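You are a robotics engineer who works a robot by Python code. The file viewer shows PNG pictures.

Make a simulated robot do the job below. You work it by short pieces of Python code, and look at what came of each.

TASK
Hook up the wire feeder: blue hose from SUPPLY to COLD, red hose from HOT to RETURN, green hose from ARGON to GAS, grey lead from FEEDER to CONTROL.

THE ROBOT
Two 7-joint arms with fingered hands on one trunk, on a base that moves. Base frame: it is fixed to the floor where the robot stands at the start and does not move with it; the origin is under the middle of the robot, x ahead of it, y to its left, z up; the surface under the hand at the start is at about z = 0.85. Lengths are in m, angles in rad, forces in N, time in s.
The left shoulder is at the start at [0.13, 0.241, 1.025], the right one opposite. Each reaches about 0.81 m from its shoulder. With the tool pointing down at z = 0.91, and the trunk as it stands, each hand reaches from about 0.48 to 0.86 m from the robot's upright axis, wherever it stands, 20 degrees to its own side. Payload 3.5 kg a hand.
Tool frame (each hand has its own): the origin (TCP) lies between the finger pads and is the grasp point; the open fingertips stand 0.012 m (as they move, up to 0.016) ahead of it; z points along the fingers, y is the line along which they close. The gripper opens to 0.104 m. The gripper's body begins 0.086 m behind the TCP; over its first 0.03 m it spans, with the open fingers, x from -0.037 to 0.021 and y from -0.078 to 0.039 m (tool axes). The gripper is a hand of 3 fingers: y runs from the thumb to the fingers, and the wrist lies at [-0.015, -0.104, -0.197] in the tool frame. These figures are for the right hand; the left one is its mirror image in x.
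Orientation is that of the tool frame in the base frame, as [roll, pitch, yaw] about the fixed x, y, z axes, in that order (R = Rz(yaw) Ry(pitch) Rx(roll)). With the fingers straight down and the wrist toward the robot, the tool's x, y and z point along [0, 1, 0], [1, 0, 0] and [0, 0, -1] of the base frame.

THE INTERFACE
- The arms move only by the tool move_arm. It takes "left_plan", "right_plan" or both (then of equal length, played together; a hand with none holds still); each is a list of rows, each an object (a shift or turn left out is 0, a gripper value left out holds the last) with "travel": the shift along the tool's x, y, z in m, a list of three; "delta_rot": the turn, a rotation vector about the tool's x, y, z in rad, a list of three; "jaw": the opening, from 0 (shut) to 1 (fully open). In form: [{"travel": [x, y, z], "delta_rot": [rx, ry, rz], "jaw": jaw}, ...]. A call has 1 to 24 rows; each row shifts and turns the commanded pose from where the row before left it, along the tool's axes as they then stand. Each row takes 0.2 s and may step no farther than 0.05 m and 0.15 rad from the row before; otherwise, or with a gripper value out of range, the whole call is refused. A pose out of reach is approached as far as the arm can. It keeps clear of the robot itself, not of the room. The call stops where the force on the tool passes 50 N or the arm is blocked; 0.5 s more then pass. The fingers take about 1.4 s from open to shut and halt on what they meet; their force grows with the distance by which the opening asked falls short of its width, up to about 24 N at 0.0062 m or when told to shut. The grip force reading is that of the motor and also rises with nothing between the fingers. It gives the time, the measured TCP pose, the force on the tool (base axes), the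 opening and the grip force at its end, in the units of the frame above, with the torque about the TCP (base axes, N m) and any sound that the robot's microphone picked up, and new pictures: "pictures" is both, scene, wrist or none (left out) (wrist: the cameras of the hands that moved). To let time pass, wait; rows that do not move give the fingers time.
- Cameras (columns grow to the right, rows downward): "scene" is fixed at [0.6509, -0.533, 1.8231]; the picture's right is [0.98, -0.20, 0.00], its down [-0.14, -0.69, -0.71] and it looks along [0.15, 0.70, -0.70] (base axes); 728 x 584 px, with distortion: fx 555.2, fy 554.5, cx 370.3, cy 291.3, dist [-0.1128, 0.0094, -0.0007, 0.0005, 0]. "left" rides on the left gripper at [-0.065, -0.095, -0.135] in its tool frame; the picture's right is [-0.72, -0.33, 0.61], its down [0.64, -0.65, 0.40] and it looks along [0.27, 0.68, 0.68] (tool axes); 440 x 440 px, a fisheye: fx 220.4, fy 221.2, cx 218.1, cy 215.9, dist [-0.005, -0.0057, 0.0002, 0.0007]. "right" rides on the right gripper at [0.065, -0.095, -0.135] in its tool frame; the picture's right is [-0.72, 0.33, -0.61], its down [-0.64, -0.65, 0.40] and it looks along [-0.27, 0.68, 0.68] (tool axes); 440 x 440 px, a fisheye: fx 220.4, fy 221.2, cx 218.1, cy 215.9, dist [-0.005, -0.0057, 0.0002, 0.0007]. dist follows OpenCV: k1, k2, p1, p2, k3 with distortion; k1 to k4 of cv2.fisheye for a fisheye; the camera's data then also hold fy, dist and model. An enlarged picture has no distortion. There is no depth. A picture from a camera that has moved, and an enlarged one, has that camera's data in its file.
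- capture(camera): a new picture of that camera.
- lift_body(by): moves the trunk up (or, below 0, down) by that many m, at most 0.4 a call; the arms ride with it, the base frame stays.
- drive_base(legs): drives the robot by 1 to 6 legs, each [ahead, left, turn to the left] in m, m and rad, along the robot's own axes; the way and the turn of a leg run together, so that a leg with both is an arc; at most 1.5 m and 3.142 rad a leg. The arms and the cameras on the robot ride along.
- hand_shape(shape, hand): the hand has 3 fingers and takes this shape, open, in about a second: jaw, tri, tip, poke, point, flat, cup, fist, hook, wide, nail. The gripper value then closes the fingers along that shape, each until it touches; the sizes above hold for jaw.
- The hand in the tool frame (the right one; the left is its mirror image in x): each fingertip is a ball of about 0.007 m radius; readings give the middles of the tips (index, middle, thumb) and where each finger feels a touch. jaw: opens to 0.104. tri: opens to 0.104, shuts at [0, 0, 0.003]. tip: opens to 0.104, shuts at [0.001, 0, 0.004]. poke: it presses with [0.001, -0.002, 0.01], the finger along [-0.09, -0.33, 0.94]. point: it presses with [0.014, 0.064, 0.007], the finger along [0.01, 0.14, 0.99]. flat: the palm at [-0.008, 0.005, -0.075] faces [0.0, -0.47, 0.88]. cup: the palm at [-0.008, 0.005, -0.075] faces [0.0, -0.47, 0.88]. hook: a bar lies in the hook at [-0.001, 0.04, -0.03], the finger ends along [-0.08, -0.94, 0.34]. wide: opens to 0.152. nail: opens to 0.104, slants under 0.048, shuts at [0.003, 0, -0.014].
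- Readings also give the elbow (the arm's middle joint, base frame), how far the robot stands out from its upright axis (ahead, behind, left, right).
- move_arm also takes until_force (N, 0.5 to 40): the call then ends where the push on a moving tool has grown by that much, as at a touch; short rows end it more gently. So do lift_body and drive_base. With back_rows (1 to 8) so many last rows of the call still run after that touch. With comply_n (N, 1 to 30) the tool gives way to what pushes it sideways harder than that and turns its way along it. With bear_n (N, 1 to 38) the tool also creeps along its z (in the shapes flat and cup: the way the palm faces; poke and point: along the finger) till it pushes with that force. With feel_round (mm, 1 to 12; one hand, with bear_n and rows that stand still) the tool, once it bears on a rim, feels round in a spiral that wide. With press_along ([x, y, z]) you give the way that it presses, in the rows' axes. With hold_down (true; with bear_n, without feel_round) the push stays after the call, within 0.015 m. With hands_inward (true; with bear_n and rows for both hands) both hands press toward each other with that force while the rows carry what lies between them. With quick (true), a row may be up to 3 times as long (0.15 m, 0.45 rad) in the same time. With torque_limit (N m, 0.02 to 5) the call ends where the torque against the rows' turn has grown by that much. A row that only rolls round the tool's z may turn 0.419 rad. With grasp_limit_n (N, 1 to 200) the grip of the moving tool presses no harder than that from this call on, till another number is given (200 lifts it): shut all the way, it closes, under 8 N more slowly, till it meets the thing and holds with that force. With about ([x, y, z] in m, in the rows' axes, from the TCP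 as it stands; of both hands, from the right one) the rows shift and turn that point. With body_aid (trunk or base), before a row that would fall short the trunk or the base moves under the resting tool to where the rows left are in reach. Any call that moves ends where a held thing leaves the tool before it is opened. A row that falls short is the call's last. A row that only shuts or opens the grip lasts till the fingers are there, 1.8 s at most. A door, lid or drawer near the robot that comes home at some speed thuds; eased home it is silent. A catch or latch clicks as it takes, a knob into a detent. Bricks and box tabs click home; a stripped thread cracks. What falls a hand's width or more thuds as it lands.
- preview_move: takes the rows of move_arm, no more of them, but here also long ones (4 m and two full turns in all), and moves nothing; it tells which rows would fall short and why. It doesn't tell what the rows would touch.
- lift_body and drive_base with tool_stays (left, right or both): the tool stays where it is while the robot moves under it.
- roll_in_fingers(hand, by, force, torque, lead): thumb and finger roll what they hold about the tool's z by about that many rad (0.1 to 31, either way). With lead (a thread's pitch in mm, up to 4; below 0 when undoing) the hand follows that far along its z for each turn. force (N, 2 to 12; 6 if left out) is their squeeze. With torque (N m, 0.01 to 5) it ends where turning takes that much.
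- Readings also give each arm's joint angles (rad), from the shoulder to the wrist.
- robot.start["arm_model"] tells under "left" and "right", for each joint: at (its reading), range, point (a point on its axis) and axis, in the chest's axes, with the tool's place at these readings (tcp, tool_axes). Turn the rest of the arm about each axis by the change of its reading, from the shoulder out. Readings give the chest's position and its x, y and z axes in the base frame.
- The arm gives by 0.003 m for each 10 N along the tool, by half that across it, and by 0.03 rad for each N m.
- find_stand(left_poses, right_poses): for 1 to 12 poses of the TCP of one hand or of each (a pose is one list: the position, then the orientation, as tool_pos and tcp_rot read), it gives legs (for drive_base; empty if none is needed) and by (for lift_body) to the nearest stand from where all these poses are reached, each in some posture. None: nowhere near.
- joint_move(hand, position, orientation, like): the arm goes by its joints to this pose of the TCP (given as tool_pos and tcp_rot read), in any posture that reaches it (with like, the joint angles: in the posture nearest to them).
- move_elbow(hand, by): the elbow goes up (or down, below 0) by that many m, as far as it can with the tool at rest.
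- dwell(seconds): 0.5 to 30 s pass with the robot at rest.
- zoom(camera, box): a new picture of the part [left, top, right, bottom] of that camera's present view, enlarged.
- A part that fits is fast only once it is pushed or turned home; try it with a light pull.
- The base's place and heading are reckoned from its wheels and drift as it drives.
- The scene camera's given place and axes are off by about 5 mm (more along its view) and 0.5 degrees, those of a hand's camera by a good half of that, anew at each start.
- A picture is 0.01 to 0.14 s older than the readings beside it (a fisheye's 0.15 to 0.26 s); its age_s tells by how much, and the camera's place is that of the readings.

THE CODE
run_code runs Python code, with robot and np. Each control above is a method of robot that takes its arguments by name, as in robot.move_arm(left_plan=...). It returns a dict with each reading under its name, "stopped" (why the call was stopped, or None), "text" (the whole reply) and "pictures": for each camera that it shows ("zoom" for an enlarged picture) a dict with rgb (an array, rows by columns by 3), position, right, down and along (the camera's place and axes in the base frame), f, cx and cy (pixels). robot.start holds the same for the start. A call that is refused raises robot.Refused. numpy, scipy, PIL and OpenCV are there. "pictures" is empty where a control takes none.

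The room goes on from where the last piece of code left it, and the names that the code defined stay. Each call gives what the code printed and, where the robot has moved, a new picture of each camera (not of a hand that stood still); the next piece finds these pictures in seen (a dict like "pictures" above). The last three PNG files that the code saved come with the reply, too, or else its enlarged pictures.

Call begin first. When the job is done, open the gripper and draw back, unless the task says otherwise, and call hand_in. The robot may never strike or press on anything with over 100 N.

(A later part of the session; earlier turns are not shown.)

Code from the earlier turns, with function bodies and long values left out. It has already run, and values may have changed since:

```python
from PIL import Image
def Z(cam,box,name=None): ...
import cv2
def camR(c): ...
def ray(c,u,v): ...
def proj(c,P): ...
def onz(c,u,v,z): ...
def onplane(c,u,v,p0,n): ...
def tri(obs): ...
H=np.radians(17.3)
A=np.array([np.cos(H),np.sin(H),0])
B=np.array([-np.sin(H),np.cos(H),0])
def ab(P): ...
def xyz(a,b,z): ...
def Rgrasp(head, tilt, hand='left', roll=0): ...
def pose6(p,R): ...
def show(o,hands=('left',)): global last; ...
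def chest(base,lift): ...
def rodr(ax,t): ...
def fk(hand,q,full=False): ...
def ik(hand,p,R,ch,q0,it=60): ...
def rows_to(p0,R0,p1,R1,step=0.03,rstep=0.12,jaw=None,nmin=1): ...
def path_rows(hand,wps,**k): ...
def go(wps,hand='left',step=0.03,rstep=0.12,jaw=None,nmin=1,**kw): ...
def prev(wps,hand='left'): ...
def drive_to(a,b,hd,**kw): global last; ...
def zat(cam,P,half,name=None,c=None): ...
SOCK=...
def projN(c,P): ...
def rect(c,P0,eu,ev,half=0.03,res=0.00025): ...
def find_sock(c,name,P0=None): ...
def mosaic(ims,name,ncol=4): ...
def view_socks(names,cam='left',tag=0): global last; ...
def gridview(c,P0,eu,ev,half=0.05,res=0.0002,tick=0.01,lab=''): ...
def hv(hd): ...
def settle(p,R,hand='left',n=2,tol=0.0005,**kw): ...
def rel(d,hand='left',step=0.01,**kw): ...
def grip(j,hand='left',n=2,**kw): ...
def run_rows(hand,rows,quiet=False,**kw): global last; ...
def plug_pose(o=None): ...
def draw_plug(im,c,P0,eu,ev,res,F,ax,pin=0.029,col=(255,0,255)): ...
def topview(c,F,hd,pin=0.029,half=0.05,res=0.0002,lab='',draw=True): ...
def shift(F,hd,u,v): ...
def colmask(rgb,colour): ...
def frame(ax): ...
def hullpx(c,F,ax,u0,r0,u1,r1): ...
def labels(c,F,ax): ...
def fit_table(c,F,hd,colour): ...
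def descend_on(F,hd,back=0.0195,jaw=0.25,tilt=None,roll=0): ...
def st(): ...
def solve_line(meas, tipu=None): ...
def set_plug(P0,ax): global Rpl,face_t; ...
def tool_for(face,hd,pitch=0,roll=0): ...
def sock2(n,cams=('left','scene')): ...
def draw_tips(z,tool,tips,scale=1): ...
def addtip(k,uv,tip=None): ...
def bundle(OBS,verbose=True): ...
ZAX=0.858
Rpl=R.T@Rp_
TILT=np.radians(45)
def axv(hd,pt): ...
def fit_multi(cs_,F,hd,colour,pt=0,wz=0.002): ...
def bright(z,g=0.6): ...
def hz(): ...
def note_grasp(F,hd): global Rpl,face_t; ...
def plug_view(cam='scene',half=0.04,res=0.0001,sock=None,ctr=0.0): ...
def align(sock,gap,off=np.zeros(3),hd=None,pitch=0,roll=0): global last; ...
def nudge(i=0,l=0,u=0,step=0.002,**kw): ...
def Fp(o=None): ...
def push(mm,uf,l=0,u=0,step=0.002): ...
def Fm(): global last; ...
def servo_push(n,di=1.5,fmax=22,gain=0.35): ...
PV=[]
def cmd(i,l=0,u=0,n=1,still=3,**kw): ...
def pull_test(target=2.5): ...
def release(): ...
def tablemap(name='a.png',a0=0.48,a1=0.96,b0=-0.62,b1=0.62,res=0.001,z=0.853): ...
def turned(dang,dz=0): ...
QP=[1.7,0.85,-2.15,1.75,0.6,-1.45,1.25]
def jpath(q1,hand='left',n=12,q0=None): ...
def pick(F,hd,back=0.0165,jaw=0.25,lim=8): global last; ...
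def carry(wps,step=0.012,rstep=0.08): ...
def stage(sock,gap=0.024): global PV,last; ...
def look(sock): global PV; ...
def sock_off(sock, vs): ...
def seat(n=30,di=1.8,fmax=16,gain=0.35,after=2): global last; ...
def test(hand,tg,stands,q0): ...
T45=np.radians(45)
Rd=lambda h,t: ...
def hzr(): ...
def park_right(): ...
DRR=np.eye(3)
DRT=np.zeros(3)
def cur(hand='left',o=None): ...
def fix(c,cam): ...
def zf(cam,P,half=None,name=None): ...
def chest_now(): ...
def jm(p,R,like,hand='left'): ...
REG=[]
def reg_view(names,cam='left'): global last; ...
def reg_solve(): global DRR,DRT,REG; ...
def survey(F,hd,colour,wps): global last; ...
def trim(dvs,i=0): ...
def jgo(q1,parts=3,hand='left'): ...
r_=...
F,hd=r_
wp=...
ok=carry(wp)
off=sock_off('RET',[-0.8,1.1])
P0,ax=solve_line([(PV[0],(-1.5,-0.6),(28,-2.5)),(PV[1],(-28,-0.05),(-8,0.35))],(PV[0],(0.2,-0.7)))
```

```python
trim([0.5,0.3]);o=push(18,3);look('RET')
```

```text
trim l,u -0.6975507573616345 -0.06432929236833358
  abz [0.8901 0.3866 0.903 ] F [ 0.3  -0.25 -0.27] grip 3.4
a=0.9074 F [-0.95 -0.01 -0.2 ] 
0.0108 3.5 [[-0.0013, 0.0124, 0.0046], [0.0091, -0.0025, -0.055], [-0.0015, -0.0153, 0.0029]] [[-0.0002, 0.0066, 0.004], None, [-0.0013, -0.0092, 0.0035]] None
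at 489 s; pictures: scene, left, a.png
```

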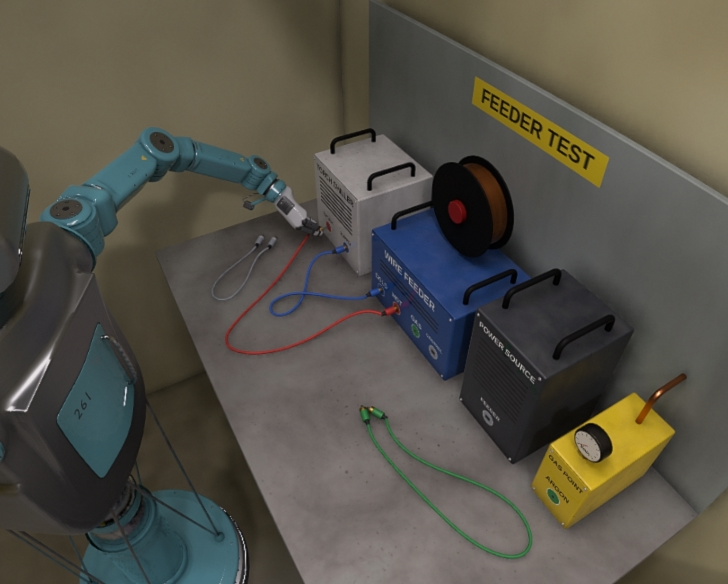

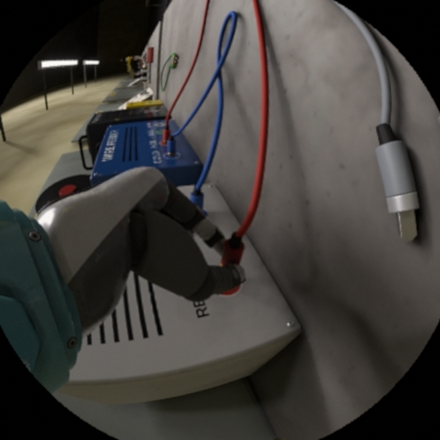

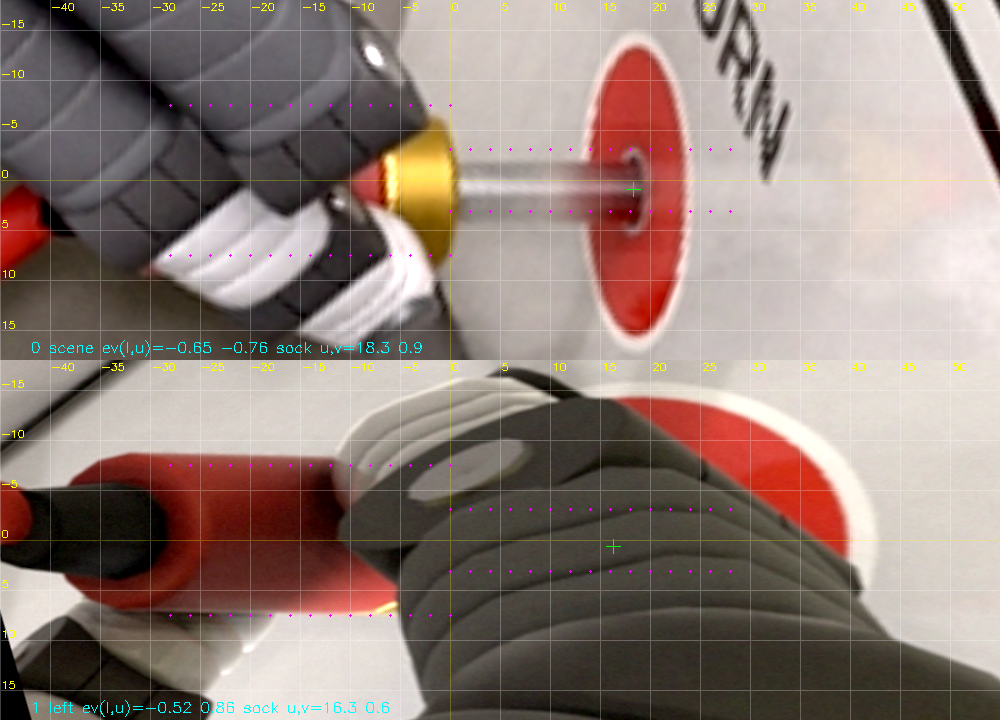

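```python
grip(0.0,grasp_limit_n=20)
ok=seat();print(ok);look('RET')
```

```text
t 489.5 stopped: None
left pos [0.7509 0.6414 0.9037] ab [0.9077 0.3891 0.9037] rot [3.14, -0.743, 0.271] F [-2.0, -0.2, -0.6] M [-0.01, 0.01, -0.03] gap 0.0095 grip 8.7 q [1.567, 1.454, -2.206, 0.986, 0.138, 0.785, 0.302]
[[-0.0009, 0.0107, 0.005], [0.009, -0.0023, -0.0586], [-0.0018, -0.0143, 0.0027]] {'left_touch': [[-0.0005, 0.0068, 0.0037], None, [-0.0006, -0.0092, 0.0034]]}
  cmd 1.8 -0.0 0.2 abz [0.91   0.3862 0.9038] F [-2.59 -0.39 -0.34] grip 20.1
  cmd 1.8 -0.1 0.0 abz [0.9114 0.3857 0.9033] F [-3.51  0.75 -0.07] grip 20.7
  cmd 1.8 0.3 0.1 abz [0.9132 0.3854 0.9021] F [-3.99 -0.85 -0.87] grip 19.8
  cmd 1.8 -0.3 -0.2 abz [0.9143 0.3863 0.905 ] F [-4.91 -1.01 -1.3 ] grip 20.1
  cmd 1.8 -0.4 -0.3 abz [0.9155 0.3856 0.9034] F [-7.61 -0.41 -0.61] grip 19.8
  cmd 1.8 -0.1 -0.1 abz [0.9177 0.3869 0.9041] F [-8.62  0.45  1.01] grip 19.8
  cmd 1.8 0.2 0.5 abz [0.918  0.387  0.9042] F [-10.02   0.61   0.88] grip 20.2
  cmd 1.8 0.2 0.4 abz [0.9173 0.3879 0.9046] F [-11.28   0.58   0.52] grip 19.6
  cmd 1.8 0.2 0.3 abz [0.9213 0.3879 0.9052] F [-12.94  -0.01   0.98] grip 19.9
  cmd 1.8 -0.0 0.5 abz [0.9213 0.3859 0.9055] F [-13.44  -0.45  -0.22] grip 20.3
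  cmd 1.8 -0.2 0.1 abz [0.9238 0.387  0.9055] F [-11.37   0.2   -0.33] grip 19.8
  cmd 1.8 0.1 0.0 abz [0.9261 0.3865 0.9044] F [-10.78  -0.47  -0.39] grip 19.7
  cmd 1.8 -0.2 0.0 abz [0.9283 0.3871 0.9057] F [-10.83  -0.23  -0.82] grip 19.9
>> ['heard: snap']
  cmd 1.8 -0.1 -0.1 abz [0.9295 0.3871 0.904 ] F [-10.84   0.33  -0.16] grip 20.6
  cmd 1.2 0.1 0.1 abz [0.9307 0.3873 0.905 ] F [-12.19   0.74  -0.82] grip 19.8
  cmd 1.2 0.3 -0.1 abz [0.9309 0.3874 0.9049] F [-14.48   0.09   0.23] grip 20.2
True
at 505 s; pictures: scene, left, a.png
```

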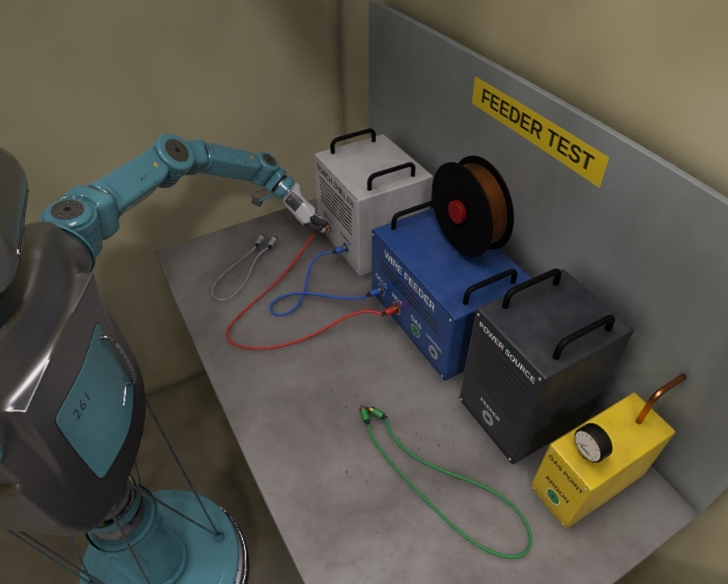

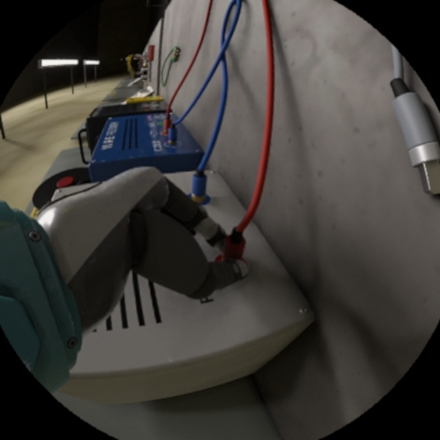

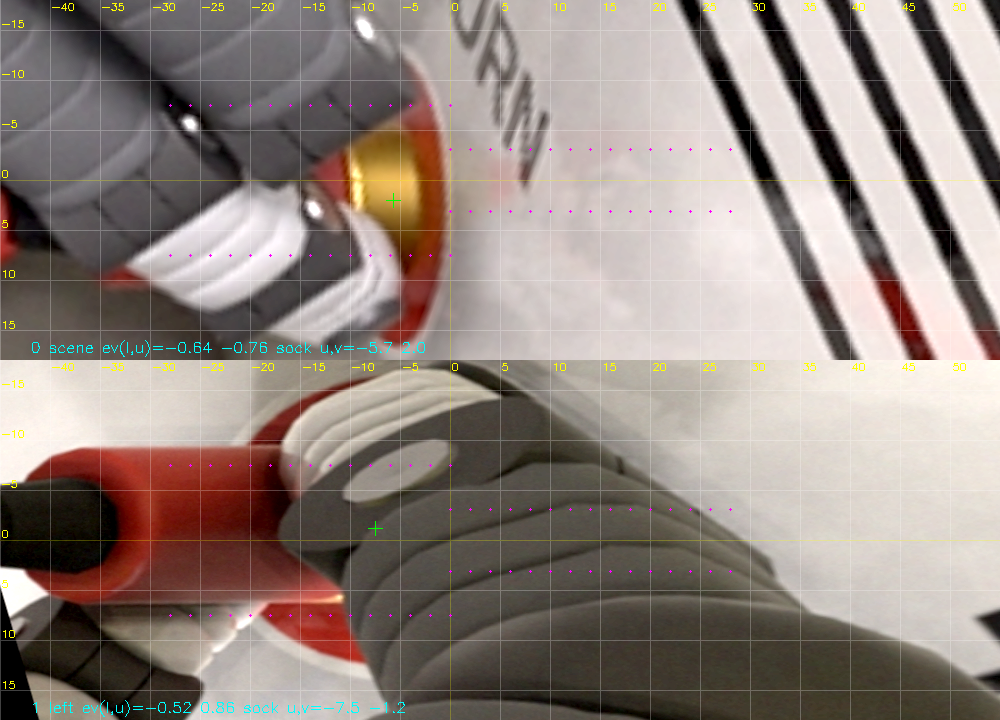

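```python
pull_test();release()
zf('scene',SOCK['RET']-0.02*A,None,'b.png')
go([(xyz(0.82,0.36,0.98),None)])
pt_,Rt_=xyz(0.76,0.30,0.98),Rgrasp(np.radians(65),np.radians(20))
q1,e,m,_=ik('left',pt_,Rt_,chest_now(),QP);print(q1,e,m);jp=jpath(q1,n=5)
if e<0.002 and max(p@A for p,R in jp)<0.87 and min(p[2] for p,R in jp)>0.94: jm(pt_,Rt_,q1)
tablemap()
```

```text
abz [0.9302 0.3874 0.9048] F [-7.88  0.41 -0.47] grip 20.0
  abz [0.9291 0.3867 0.9052] F [-1.73  0.18 -2.22] grip 20.3
  abz [0.9276 0.3879 0.9041] F [ 1.53  1.78 -2.08] grip 19.9
  abz [0.9272 0.3879 0.9038] F [ 4.15  0.88 -1.48] grip 19.5
  abz [0.9277 0.3879 0.9039] F [ 0.06 -0.73 -0.63] grip 8.9
t 512.1 stopped: None
left pos [0.7696 0.648  0.9043] ab [0.9275 0.3898 0.9043] rot [3.14, -0.743, 0.271] F [-1.0, 0.1, -0.5] M [0.03, -0.02, 0.04] gap 0.0336 grip 0.0 q [1.494, 1.36, -2.183, 0.831, 0.201, 0.86, 0.305]
[[-0.0001, 0.0235, 0.0039], [0.0086, -0.0037, -0.0478], [-0.0004, -0.023, 0.0024]] {'left_touch': [None, None, [0.0053, -0.025, 0.0117]]}
  abz [0.9235 0.3866 0.9042] F [-0.4  -0.61  0.1 ] grip 0.0
  abz [0.9146 0.3867 0.9499] F [-0.41  0.03  0.  ] grip 0.1
t 515.6 stopped: None
left pos [0.6748 0.5888 0.9806] ab [0.8194 0.3615 0.9806] rot [3.14, -0.743, 0.272] F [0.0, -0.3, 0.8] M [0.01, 0.02, -0.03] gap 0.0332 grip 0.1 q [1.655, 1.923, -1.873, 1.67, -0.667, 0.623, 0.929]
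[ 1.1783  1.9252 -1.4273  2.2165  0.9334 -0.6331  0.332 ] 6.794754352530966e-17 0.29677123134261096
0.00 tcp [0.8194 0.3601 0.9786] wrist [0.7006 0.4683 1.1342] elbow [0.4381 0.5067 1.2233]
0.20 tcp [0.8465 0.3272 1.0238] wrist [0.6953 0.4407 1.1434] elbow [0.4386 0.5067 1.2332]
0.40 tcp [0.8597 0.3149 1.0477] wrist [0.6874 0.4127 1.1516] elbow [0.4399 0.5061 1.243 ]
0.60 tcp [0.8541 0.3121 1.0434] wrist [0.6768 0.3847 1.1588] elbow [0.4421 0.5049 1.2526]
0.80 tcp [0.8226 0.3087 1.0158] wrist [0.6632 0.3573 1.1651] elbow [0.445  0.5033 1.262 ]
1.00 tcp [0.7599 0.3    0.98  ] wrist [0.6468 0.3309 1.1705] elbow [0.4487 0.5011 1.271 ]
t 518.0 stopped: None
left pos [0.6363 0.514  0.9809] ab [0.7604 0.3015 0.9809] rot [-3.141, -0.354, 1.133] F [-0.2, -0.1, -0.4] M [0.04, -0.03, 0.0] gap 0.0332 grip 0.1 q [1.091, 1.937, -1.356, 2.222, 0.929, -0.607, 0.356]
at 518 s; pictures: scene, left, b.png, a.png
```

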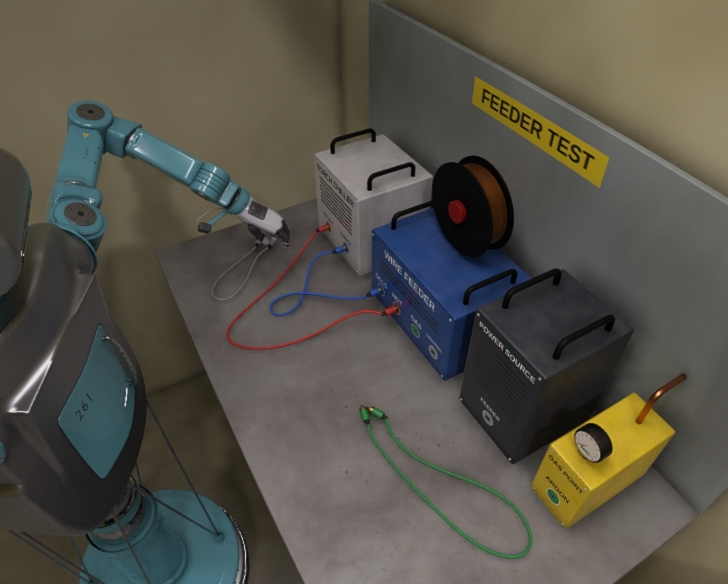

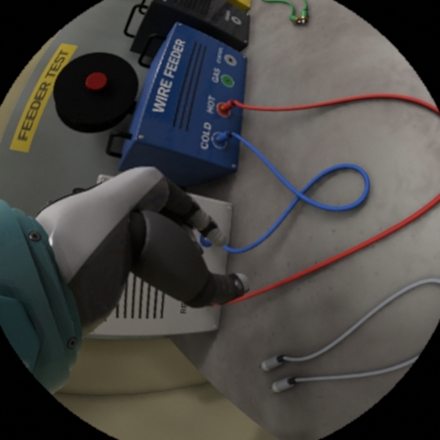

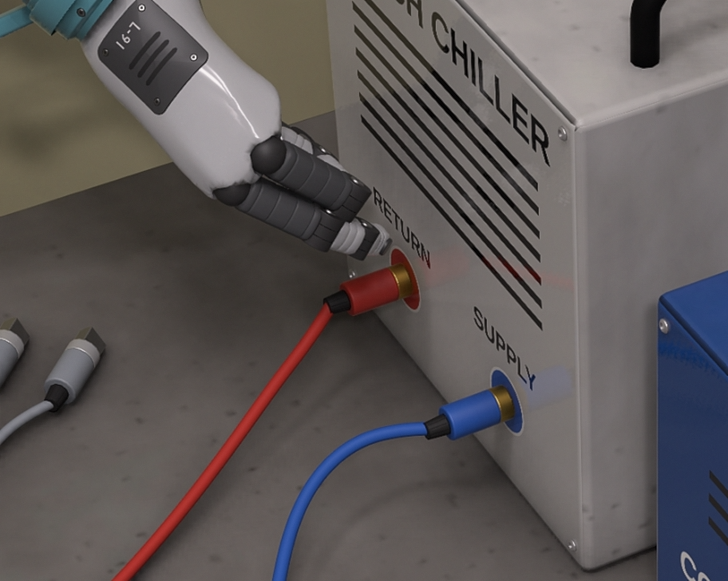

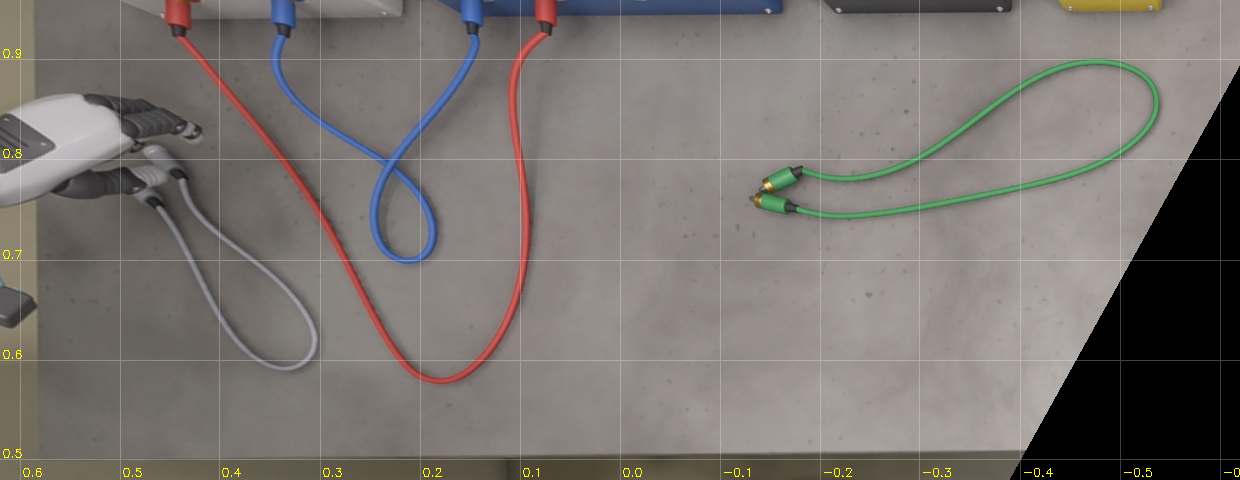

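```python
zs=zf('scene',xyz(0.77,-0.155,ZAX))
Image.fromarray(gridview(zs,xyz(0.77,-0.155,ZAX),-B,-A,0.06,0.0002)).save('a.png')
c=fix(robot.capture(camera='right')['pictures']['right'],'right');Image.fromarray(cv2.resize(bright(c,0.8),None,fx=2,fy=2)).save('b.png')
for uv in ((330,418),(360,410),(375,385),(370,370),(122,228),(67,250)): print(uv,ab(onz(c,*uv,0)),ab(onz(c,*uv,0.85)))
tg=[(xyz(.782,-.162,.86),Rgrasp(np.radians(140),T45)),(xyz(.782,-.162,.92),Rgrasp(np.radians(140),T45)),(xyz(.755,-.155,.86),Rgrasp(np.radians(80),T45)),(xyz(.93,-.49,.9),Rgrasp(H,T45)),(xyz(.93,-.043,.9),Rgrasp(H,T45))]
stands=[(0.2,-0.25,-15,0.2),(0.22,-0.3,-15,0.2),(0.22,-0.35,-15,0.2),(0.22,-0.4,-15,0.2),(0.22,-0.25,-25,0.2),(0.22,-0.3,-25,0.2),(0.22,-0.4,-5,0.2),(0.22,-0.35,-15,0.15)]
test('left',tg,stands,QP)
```

```text
(330, 418) [-2.324 -1.713  0.   ] [-0.4706 -0.8106  0.85  ]
(360, 410) [-3.4238 -2.419   0.    ] [-0.7812 -1.01    0.85  ]
(375, 385) [-3.9504 -3.3061  0.    ] [-0.9299 -1.2605  0.85  ]
(370, 370) [-3.3242 -3.2623  0.    ] [-0.7531 -1.2482  0.85  ]
(122, 228) [ 0.562 -0.964  0.   ] [ 0.3445 -0.5991  0.85  ]
(67, 250) [ 0.5581 -0.6077  0.    ] [ 0.3434 -0.4985  0.85  ]
left (0.2, -0.25, -15, 0.2) ['0.000/0.14/el1.22', '0.000/0.10/el1.37', '0.000/0.24/el2.08', '0.000/0.74/el0.84', '0.000/1.03/el1.41']
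left (0.22, -0.3, -15, 0.2) ['0.000/0.13/el1.47', '0.000/0.09/el1.60', '0.000/0.27/el2.21', '0.000/0.97/el1.20', '0.000/0.99/el1.41']
left (0.22, -0.35, -15, 0.2) ['0.000/0.13/el1.57', '0.000/0.06/el1.70', '0.000/0.26/el2.26', '0.000/0.95/el1.36', '0.000/0.97/el1.27']
left (0.22, -0.4, -15, 0.2) ['0.000/0.13/el1.65', '0.000/0.05/el1.78', '0.000/0.24/el2.27', '0.000/0.92/el1.47', '0.000/0.98/el1.08']
left (0.22, -0.25, -25, 0.2) ['0.000/0.11/el1.54', '0.000/0.05/el1.67', '0.000/0.16/el2.26', '0.000/1.04/el1.29', '0.000/0.72/el1.58']
left (0.22, -0.3, -25, 0.2) ['0.000/0.10/el1.66', '0.000/0.02/el1.79', '0.000/0.20/el2.32', '0.000/1.02/el1.45', '0.000/0.70/el1.46']
left (0.22, -0.4, -5, 0.2) ['0.000/0.16/el1.46', '0.000/0.11/el1.59', '0.000/0.34/el2.17', '0.000/0.77/el1.23', '0.000/0.95/el0.99']
left (0.22, -0.35, -15, 0.15) ['0.000/0.06/el1.75', '0.000/0.00/el1.85', '0.000/0.09/el2.43', '0.000/0.98/el1.53', '0.000/0.83/el1.41']
at 518 s; pictures: a.png, b.png
```

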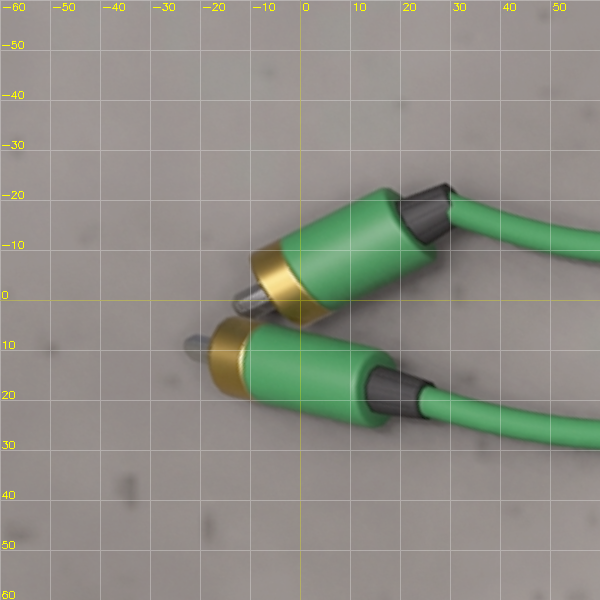

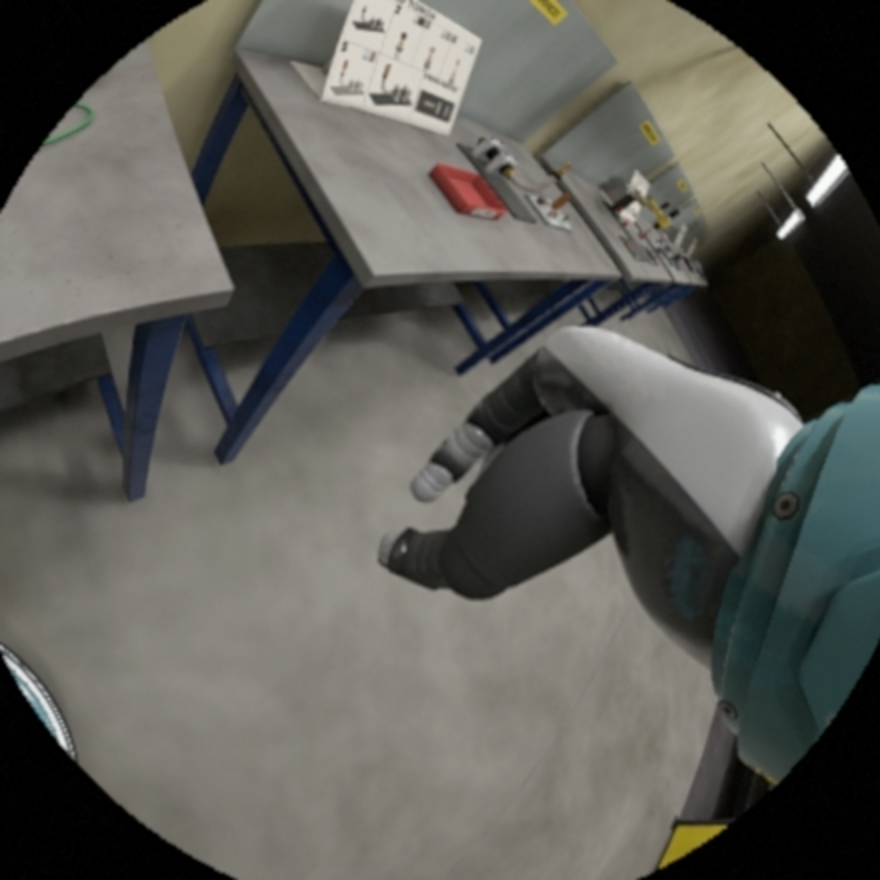

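```python
o=drive_to(0.21,-0.32,-15)
for p,h,tl in (((0.78,-0.15,0.99),65,15),((0.80,-0.38,0.97),70,15),((0.82,-0.52,0.97),20,35)):
    w=[(xyz(*p),Rgrasp(np.radians(h),np.radians(tl)))]
    o=prev(w)
    if 'fall short' in o['text']: continue
    go(w,jaw=0.1);reg_view(['GAS','CTRL','FEED','ARG'])
REGA=[r for r in REG if r[0]=='ARG'];REG=[r for r in REG if r[0]!='ARG'];D0=(DRR.copy(),DRT.copy())
reg_solve()
Rz=DRR@D0[0].T;t_=DRT-Rz@D0[1]
rays=[(Rz@o_+t_,Rz@d_) for _,o_,d_ in REGA]
zs=zf('scene',SOCK['ARG']);r_,im=find_sock(zs,'ARG')
if r_ is not None: rays.append(ray(zs,*proj(zs,r_[0])))
M_=sum(np.eye(3)-np.outer(d,d) for o_,d in rays);P=np.linalg.solve(M_,sum((np.eye(3)-np.outer(d,d))@o_ for o_,d in rays))
print('ARG',ab(P),[round(1000*np.linalg.norm(np.cross(P-o_,d)),1) for o_,d in rays])
Image.fromarray(im).save('a.png')
```

```text
t 521.0 stopped: None
left pos [0.7739 0.1594 0.9818] ab [ 0.7863 -0.0779  0.9818] rot [3.14, -0.352, 1.074] F [0.1, -0.4, 1.1] M [0.02, 0.01, 0.01] gap 0.0332 grip 0.1 q [1.089, 1.937, -1.354, 2.218, 0.93, -0.607, 0.354]
[0.2916, -0.2366, -0.258] [ 0.208  -0.3126 -0.258 ] [0.407, 0.24, 0.592, 0.591]
PREVIEW every row is in reach
left fingertips at the last pose, as now bent (base frame): [[0.811, 0.082, 0.985], [0.784, 0.089, 1.037], [0.769, 0.101, 0.986]]
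t 522.0 stopped: None
left pos [0.7883 0.0899 0.9887] ab [ 0.7794 -0.1486  0.9887] rot [3.14, -0.266, 1.139] F [-0.5, -0.1, -0.6] M [-0.02, 0.02, -0.02] gap 0.0125 grip 5.0 q [1.126, 1.758, -1.253, 2.278, 0.92, -0.859, 0.56]
  GAS [0.  1.3 0.5] 28.1 28.2
  FEED [-0.   4.1  0.3] 31.7 31.9
  ARG [-0.   5.2  1.5] 27.3 28.0
PREVIEW every row is in reach
left fingertips at the last pose, as now bent (base frame): [[0.89, -0.126, 0.967], [0.875, -0.125, 1.019], [0.867, -0.117, 0.968]]
t 524.7 stopped: None
left pos [ 0.8774 -0.1203  0.9711] ab [ 0.8019 -0.3758  0.9711] rot [-3.141, -0.261, 1.222] F [-1.1, 0.2, -0.3] M [0.0, -0.01, 0.0] gap 0.0116 grip 0.0 q [1.236, 0.881, -1.23, 1.941, 0.66, -1.435, 0.838]
  CTRL [ 0.  -1.2  0.8] 31.9 32.5
  ARG [0.  3.4 2.1] 28.0 28.2
PREVIEW every row is in reach
left fingertips at the last pose, as now bent (base frame): [[0.945, -0.261, 0.966], [0.92, -0.254, 1.014], [0.936, -0.237, 0.968]]
t 527.3 stopped: None
left pos [ 0.9385 -0.2517  0.971 ] ab [ 0.8212 -0.5194  0.971 ] rot [-3.141, -0.615, 0.355] F [-0.1, 0.7, -0.7] M [0.0, 0.03, -0.03] gap 0.0116 grip 0.1 q [1.368, 0.637, -1.415, 1.644, 0.679, -0.932, 0.044]
  ARG [-0.   2.6  2.1] 28.1 28.3
reg shift ab mm [-2.8117 -2.4028  1.0142] deg 0.037842279138340026 sd [0.9501 0.8663 0.6642 7.967 ] res [0.3 0.7 0.6]
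ARG [ 0.9483 -0.4923  0.9005] [np.float64(0.4), np.float64(0.4), np.float64(0.5), np.float64(0.4)]
at 528 s; pictures: scene, right, left, a.png
```

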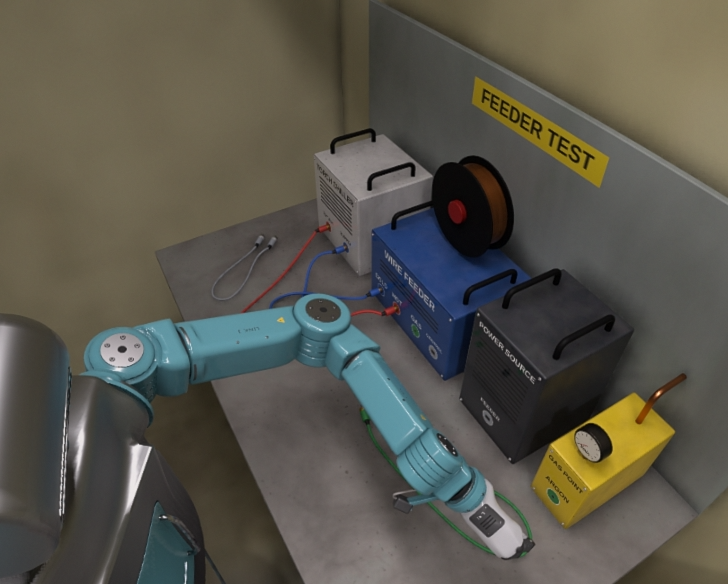

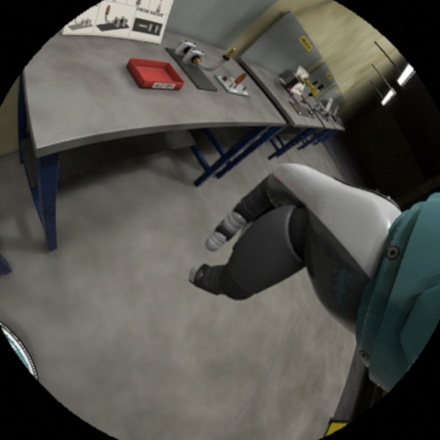

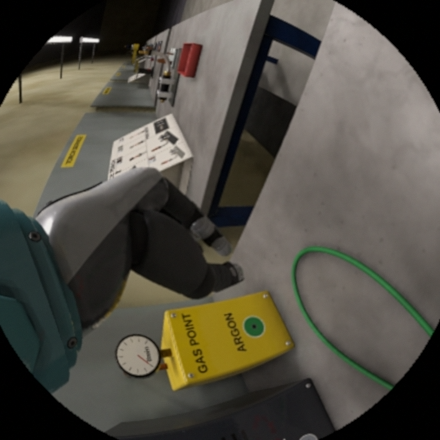

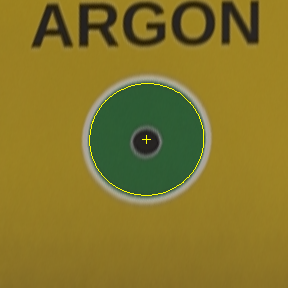

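```python
SOCK['ARG']=P.copy()
Rg=Rgrasp(np.radians(30),np.radians(15))
w=[(xyz(0.78,-0.35,0.97),Rgrasp(np.radians(45),np.radians(20))),(xyz(0.767,-0.197,0.93),Rg),(xyz(0.767,-0.197,0.885),Rg)]
o=prev(w+[(xyz(0.767,-0.197,0.86),Rg),(xyz(0.725,-0.197,0.86),Rg)])
if 'fall short' not in o['text']:
    go(w,jaw=0.04,step=0.02)
    o=go([(xyz(0.767,-0.197,0.858),Rg)],step=0.003,until_force=2.5);ims=[hz()]
    zt=cur()[0][2]+0.0008
    if zt<0.866:
        go([(xyz(0.722,-0.197,zt),Rg)],step=0.006,until_force=6);ims.append(hz())
        go([(xyz(0.73,-0.197,zt+0.002),Rg),(xyz(0.735,-0.197,0.93),Rg)],step=0.012,quiet=True)
        go([(xyz(0.80,-0.14,0.96),Rgrasp(np.radians(100),np.radians(10)))],jaw=0.25)
    mosaic(ims,'b.png')
    last=robot.dwell(seconds=0.6)
    mosaic([gridview(zf(cam,xyz(0.765,-0.155,ZAX),55),xyz(0.765,-0.155,ZAX),-B,-A,0.06,0.0002) for cam in ('left','scene')],'a.png')
```

```text
PREVIEW every row is in reach
left fingertips at the last pose, as now bent (base frame): [[0.76, 0.023, 0.855], [0.75, 0.035, 0.907], [0.748, 0.045, 0.856]]
t 532.3 stopped: None
left pos [0.7944 0.0459 0.8829] ab [ 0.7721 -0.1924  0.8829] rot [-3.141, -0.26, 0.527] F [-0.6, 0.7, 0.9] M [-0.01, 0.01, 0.02] gap 0.0035 grip 0.0 q [1.005, 1.576, -1.431, 2.007, 1.272, -0.4, -0.339]
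t 534.7 stopped: stopped in row 9 (left hand): the force on the tool changed by as much as was asked; the commanded pose now lies on the row's line, as far along as the tool got
left pos [0.7935 0.0446 0.8629] ab [ 0.7709 -0.1934  0.8629] rot [3.141, -0.259, 0.525] F [0.3, 0.6, 0.5] M [0.02, 0.02, -0.02] gap 0.0048 grip 0.1 q [0.969, 1.539, -1.452, 1.97, 1.203, -0.354, -0.295]
t 537.0 stopped: None
left pos [0.7494 0.0341 0.8644] ab [ 0.7256 -0.1903  0.8644] rot [3.141, -0.262, 0.529] F [-0.4, 0.6, 0.5] M [0.0, 0.01, -0.03] gap 0.0048 grip 0.0 q [0.923, 1.614, -1.487, 2.145, 0.826, -0.34, 0.073]
t 541.5 stopped: None
left pos [0.8067 0.109  0.9574] ab [ 0.8026 -0.1358  0.9574] rot [3.138, -0.17, 1.75] F [0.8, 0.5, 0.9] M [0.0, 0.02, 0.01] gap 0.0254 grip 0.1 q [1.108, 1.585, -1.272, 2.19, 0.73, -1.216, 1.208]
at 542 s; pictures: scene, left, b.png, a.png
```

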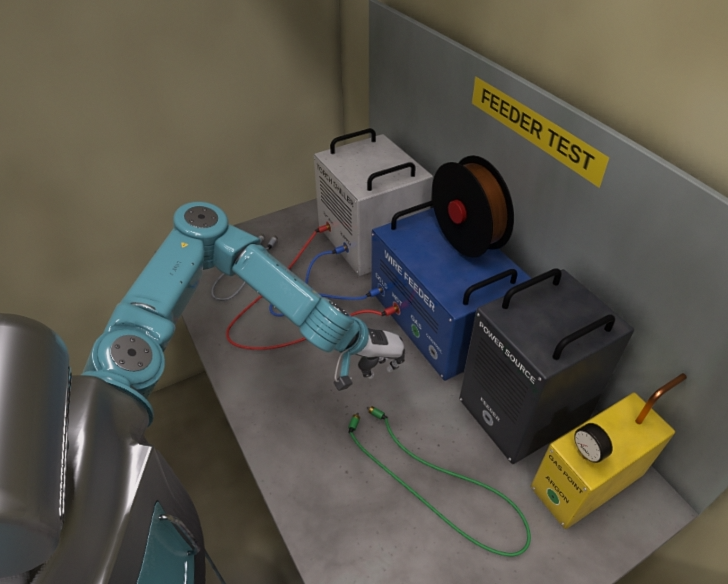

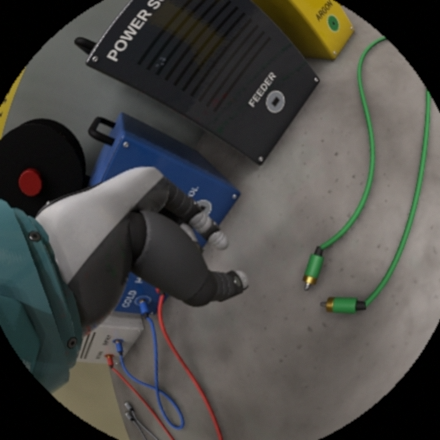

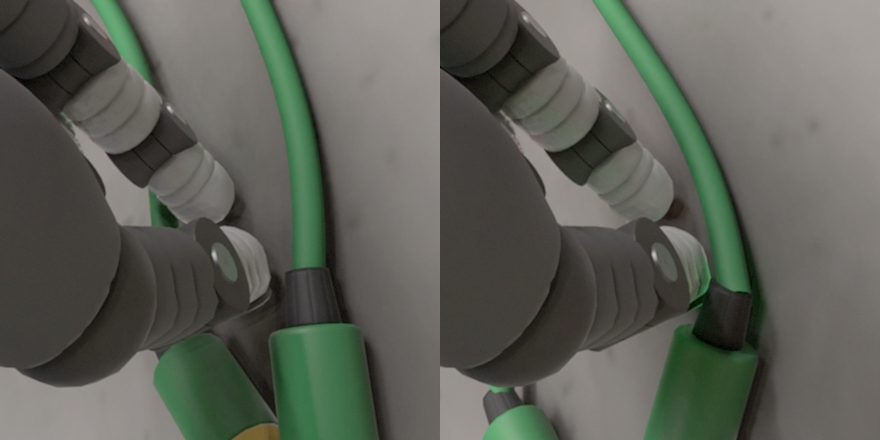

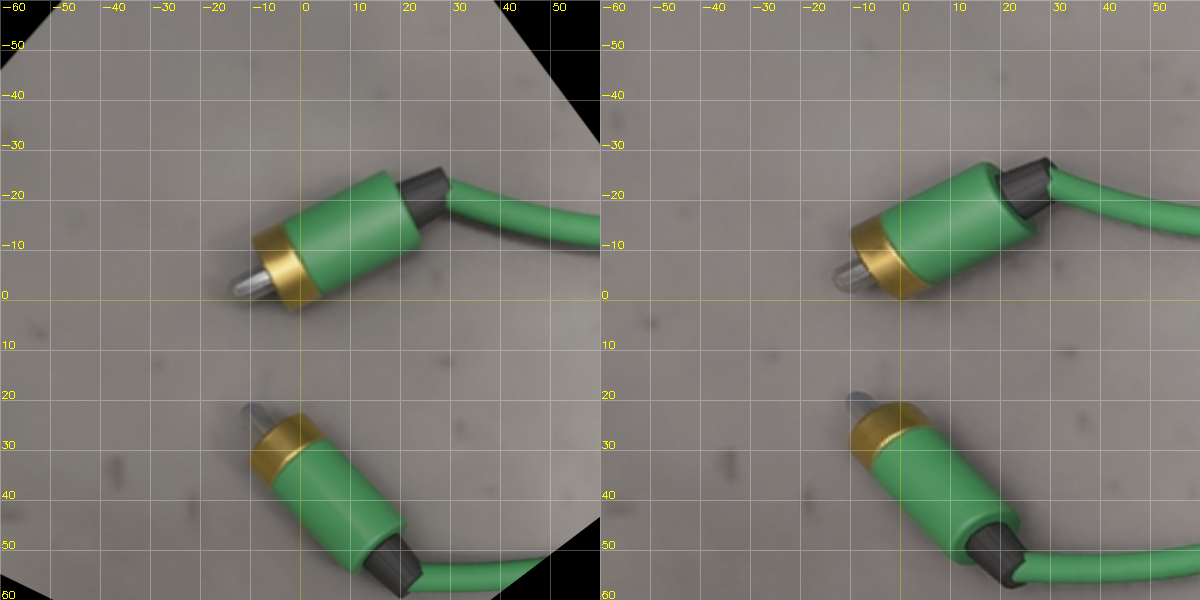

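```python
tablemap('c.png',b0=-0.68,b1=0.2)
Rg=Rgrasp(np.radians(60),np.radians(10))
w=[(xyz(0.80,-0.35,0.95),Rg),(xyz(0.835,-0.495,0.92),Rg),(xyz(0.835,-0.495,0.885),Rg)]
sw=[(0.78,-0.515),(0.72,-0.51),(0.66,-0.495),(0.62,-0.47)]
o=prev(w+[(xyz(0.835,-0.495,0.862),Rg)]+[(xyz(a,b,0.863),Rg) for a,b in sw])
if 'fall short' not in o['text']:
    go(w,jaw=0.04,step=0.025)
    o=go([(xyz(0.835,-0.495,0.858),Rg)],step=0.003,until_force=2.5);ims=[hz()]
    zt=cur()[0][2]+0.0008
    if zt<0.866:
        for a,b in sw:
            o=go([(xyz(a,b,zt),Rg)],step=0.008,until_force=7,quiet=True);ims.append(hz())
            if o['stopped']: break
        p,R=cur();go([(p+xyz(0.008,0.006,0.002),Rg),(p+xyz(0.012,0.008,0.07),Rg)],step=0.012,quiet=True)
        go([(xyz(0.80,-0.14,0.96),Rgrasp(np.radians(100),np.radians(10)))],jaw=0.25)
    mosaic(ims,'b.png',5)
    tablemap(b0=-0.68,b1=0.2)
```

```text
PREVIEW every row is in reach
left fingertips at the last pose, as now bent (base frame): [[0.752, -0.268, 0.858], [0.732, -0.257, 0.91], [0.716, -0.248, 0.859]]
t 546.1 stopped: None
left pos [ 0.9476 -0.2195  0.8826] ab [ 0.8395 -0.4914  0.8826] rot [-3.131, -0.178, 1.051] F [0.6, -0.2, -0.6] M [0.02, 0.02, 0.03] gap 0.0052 grip 0.1 q [1.269, 0.545, -1.4, 1.354, 0.714, -1.014, 0.663]
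t 548.6 stopped: stopped in row 9 (left hand): the force on the tool changed by as much as was asked; the commanded pose now lies on the row's line, as far along as the tool got
left pos [ 0.9471 -0.2204  0.8632] ab [ 0.8387 -0.4921  0.8632] rot [3.138, -0.171, 1.044] F [0.5, -0.3, 0.7] M [0.04, 0.03, 0.01] gap 0.0051 grip 0.1 q [1.229, 0.539, -1.4, 1.333, 0.677, -0.962, 0.67]
t 564.3 stopped: None
left pos [0.8088 0.1074 0.961 ] ab [ 0.8041 -0.138   0.961 ] rot [3.139, -0.169, 1.745] F [-0.4, 0.0, 0.2] M [-0.03, 0.02, 0.03] gap 0.0236 grip 0.0 q [1.014, 1.581, -1.166, 2.189, 0.74, -1.22, 1.197]
at 564 s; pictures: scene, c.png, a.png
```

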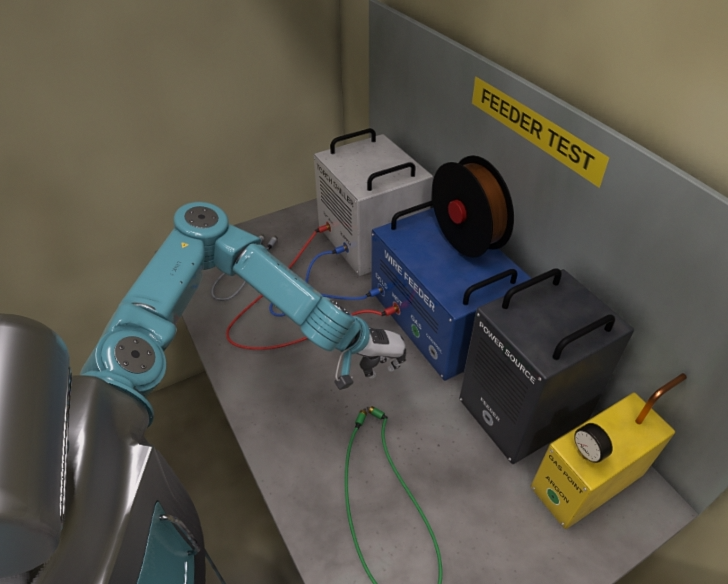

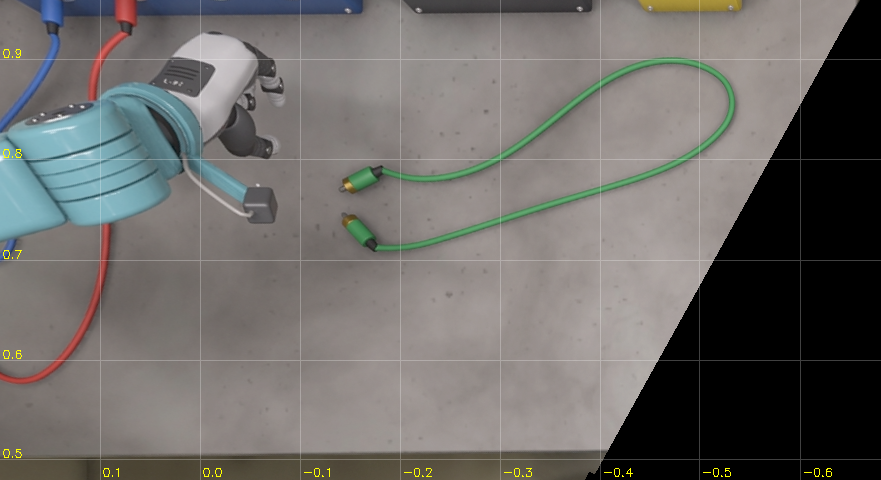

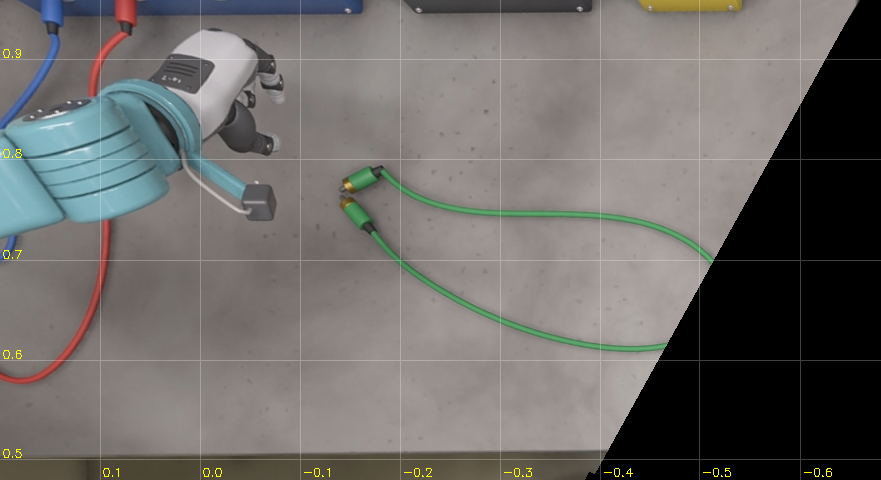

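```python
F=xyz(0.771,-0.150,ZAX);hd=132
r_=survey(F,hd,'green',[(xyz(0.80,-0.14,0.96),Rgrasp(np.radians(100),np.radians(10))),(F-0.0175*hv(hd)+[0,0,0.06],Rgrasp(np.radians(hd),TILT))])
```

```text
PREVIEW every row is in reach
left fingertips at the last pose, as now bent (base frame): [[0.826, 0.114, 0.953], [0.803, 0.109, 1.005], [0.786, 0.106, 0.954]]
t 565.0 stopped: None
left pos [0.8076 0.1101 0.9577] ab [ 0.8038 -0.135   0.9577] rot [-3.14, -0.184, 1.751] F [0.4, 0.2, -0.4] M [-0.04, 0.01, 0.01] gap 0.0236 grip 0.1 q [1.011, 1.574, -1.168, 2.187, 0.733, -1.236, 1.201]
PREVIEW every row is in reach
left fingertips at the last pose, as now bent (base frame): [[0.807, 0.093, 0.914], [0.809, 0.055, 0.956], [0.777, 0.065, 0.915]]
t 567.5 stopped: None
left pos [0.7943 0.0773 0.9178] ab [ 0.7814 -0.1624  0.9178] rot [3.136, -0.783, 2.307] F [0.5, 0.0, -0.1] M [0.0, -0.01, -0.04] gap 0.0236 grip 0.1 q [1.511, 0.871, -1.876, 1.702, 0.927, -2.016, 1.595]
fit [-0.2742  1.4652  3.2111 -0.164   2.1437] scores [0.89] F [0.7814 0.0863 0.8584] [ 0.7717 -0.15    0.8584] hd 135.21108017559695
fit [-0.0098 -1.2008 -2.2136  1.5076 -1.1235] scores [0.83 0.86] F [0.781  0.0858 0.8592] [ 0.7712 -0.1503  0.8592] hd 132.99748271668713
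at 568 s; pictures: scene, left, a.png
```

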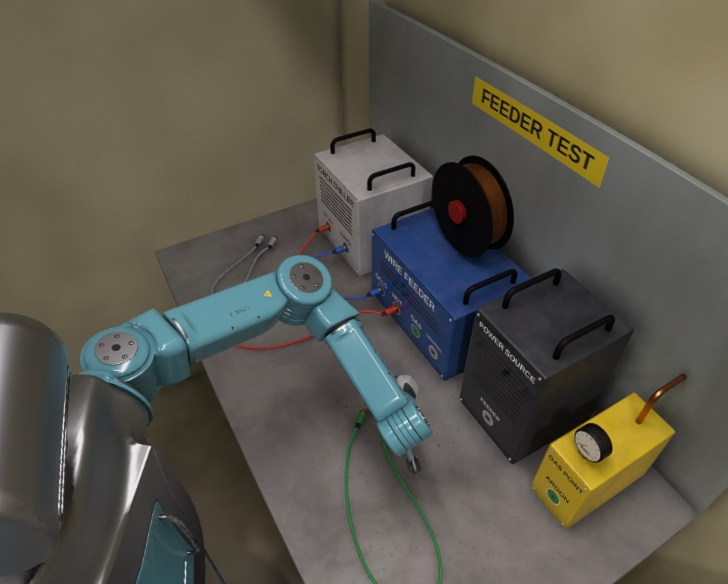

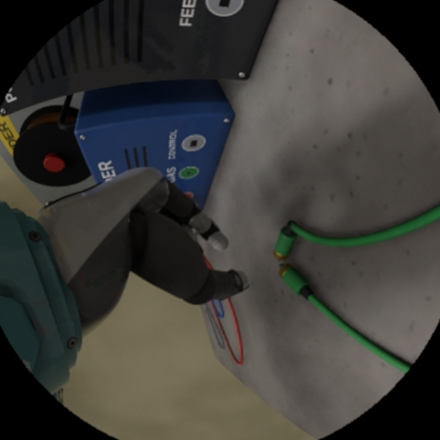

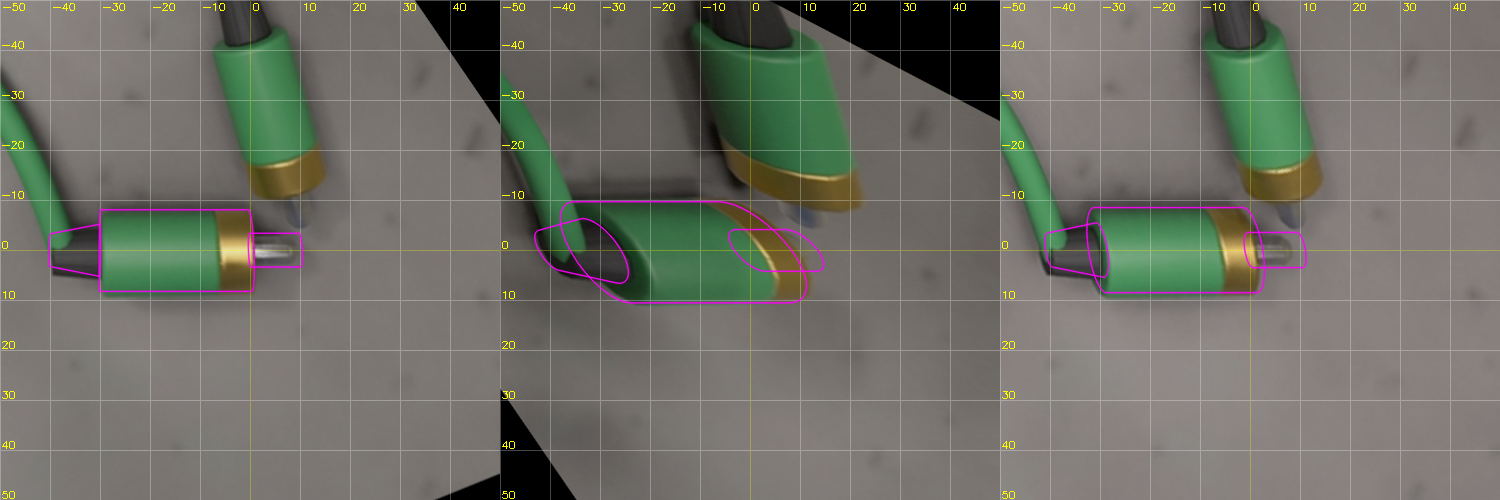

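```python
F,hd=r_;F[2]=0.858
PIN=0.009;PINR=2.9
o=pick(F,hd,back=0.0175)
wp=[(0.80,-0.20,0.89,120),(0.82,-0.30,0.905,85),(0.84,-0.40,0.91,50),(0.86,-0.485,0.905,20)]
prev([(xyz(a,b,z),Rgrasp(np.radians(h),TILT)) for a,b,z,h in wp]+[(xyz(0.935,-0.492,0.903),Rgrasp(np.radians(18),np.radians(45)))])
```

```text
settled err mm [ 0.7966 -0.5424 -0.6529] rot deg [-0.1259 -0.318   0.1247] [1.518, 0.806, -1.995, 1.609, 0.976, -1.908, 1.655]
t 573.1 stopped: stopped in row 10 (left hand): the force on the tool changed by as much as was asked; the commanded pose now lies on the row's line, as far along as the tool got
left pos [0.7943 0.0769 0.8602] ab [ 0.7812 -0.1628  0.8602] rot [3.138, -0.78, 2.327] F [0.3, 0.2, 0.1] M [-0.04, 0.01, 0.01] gap 0.0265 grip 0.1 q [1.464, 0.778, -1.995, 1.553, 0.955, -1.868, 1.665]
off mm -0.0715779143187279 -1.3025275325325014
t 575.0 stopped: None
left pos [0.7945 0.0771 0.8599] ab [ 0.7815 -0.1627  0.8599] rot [3.136, -0.78, 2.328] F [0.3, 1.0, 2.5] M [0.03, -0.01, -0.01] gap 0.0206 grip 7.8 q [1.463, 0.778, -1.995, 1.552, 0.955, -1.869, 1.667]
[[-0.0016, 0.0127, 0.0029], [0.0081, -0.003, -0.0583], [-0.0004, -0.0144, 0.0012]] {'left_touch': [[-0.002, 0.0094, 0.0061], None, [-0.0008, -0.0092, 0.0031]]}
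face in tool [ 0.0176 -0.001  -0.0024]
0.0169 3.2 [[-0.0016, 0.0127, 0.0029], [0.0076, -0.0023, -0.0558], [0.0, -0.0147, 0.0019]] [[-0.0009, 0.0076, 0.0029], None, [-0.0001, -0.0076, 0.0025]] None
0.0169 3.0 [[-0.0016, 0.0127, 0.0029], [0.0076, -0.0023, -0.0558], [0.0, -0.0147, 0.0019]] [[-0.0005, 0.0075, 0.0027], None, [0.0, -0.0071, 0.0033]] [0.05, 0.1, -0.64]
PREVIEW every row is in reach
left fingertips at the last pose, as now bent (base frame): [[1.046, -0.199, 0.899], [1.008, -0.194, 0.947], [1.038, -0.172, 0.901]]
at 578 s; pictures: scene, left, b.png
```

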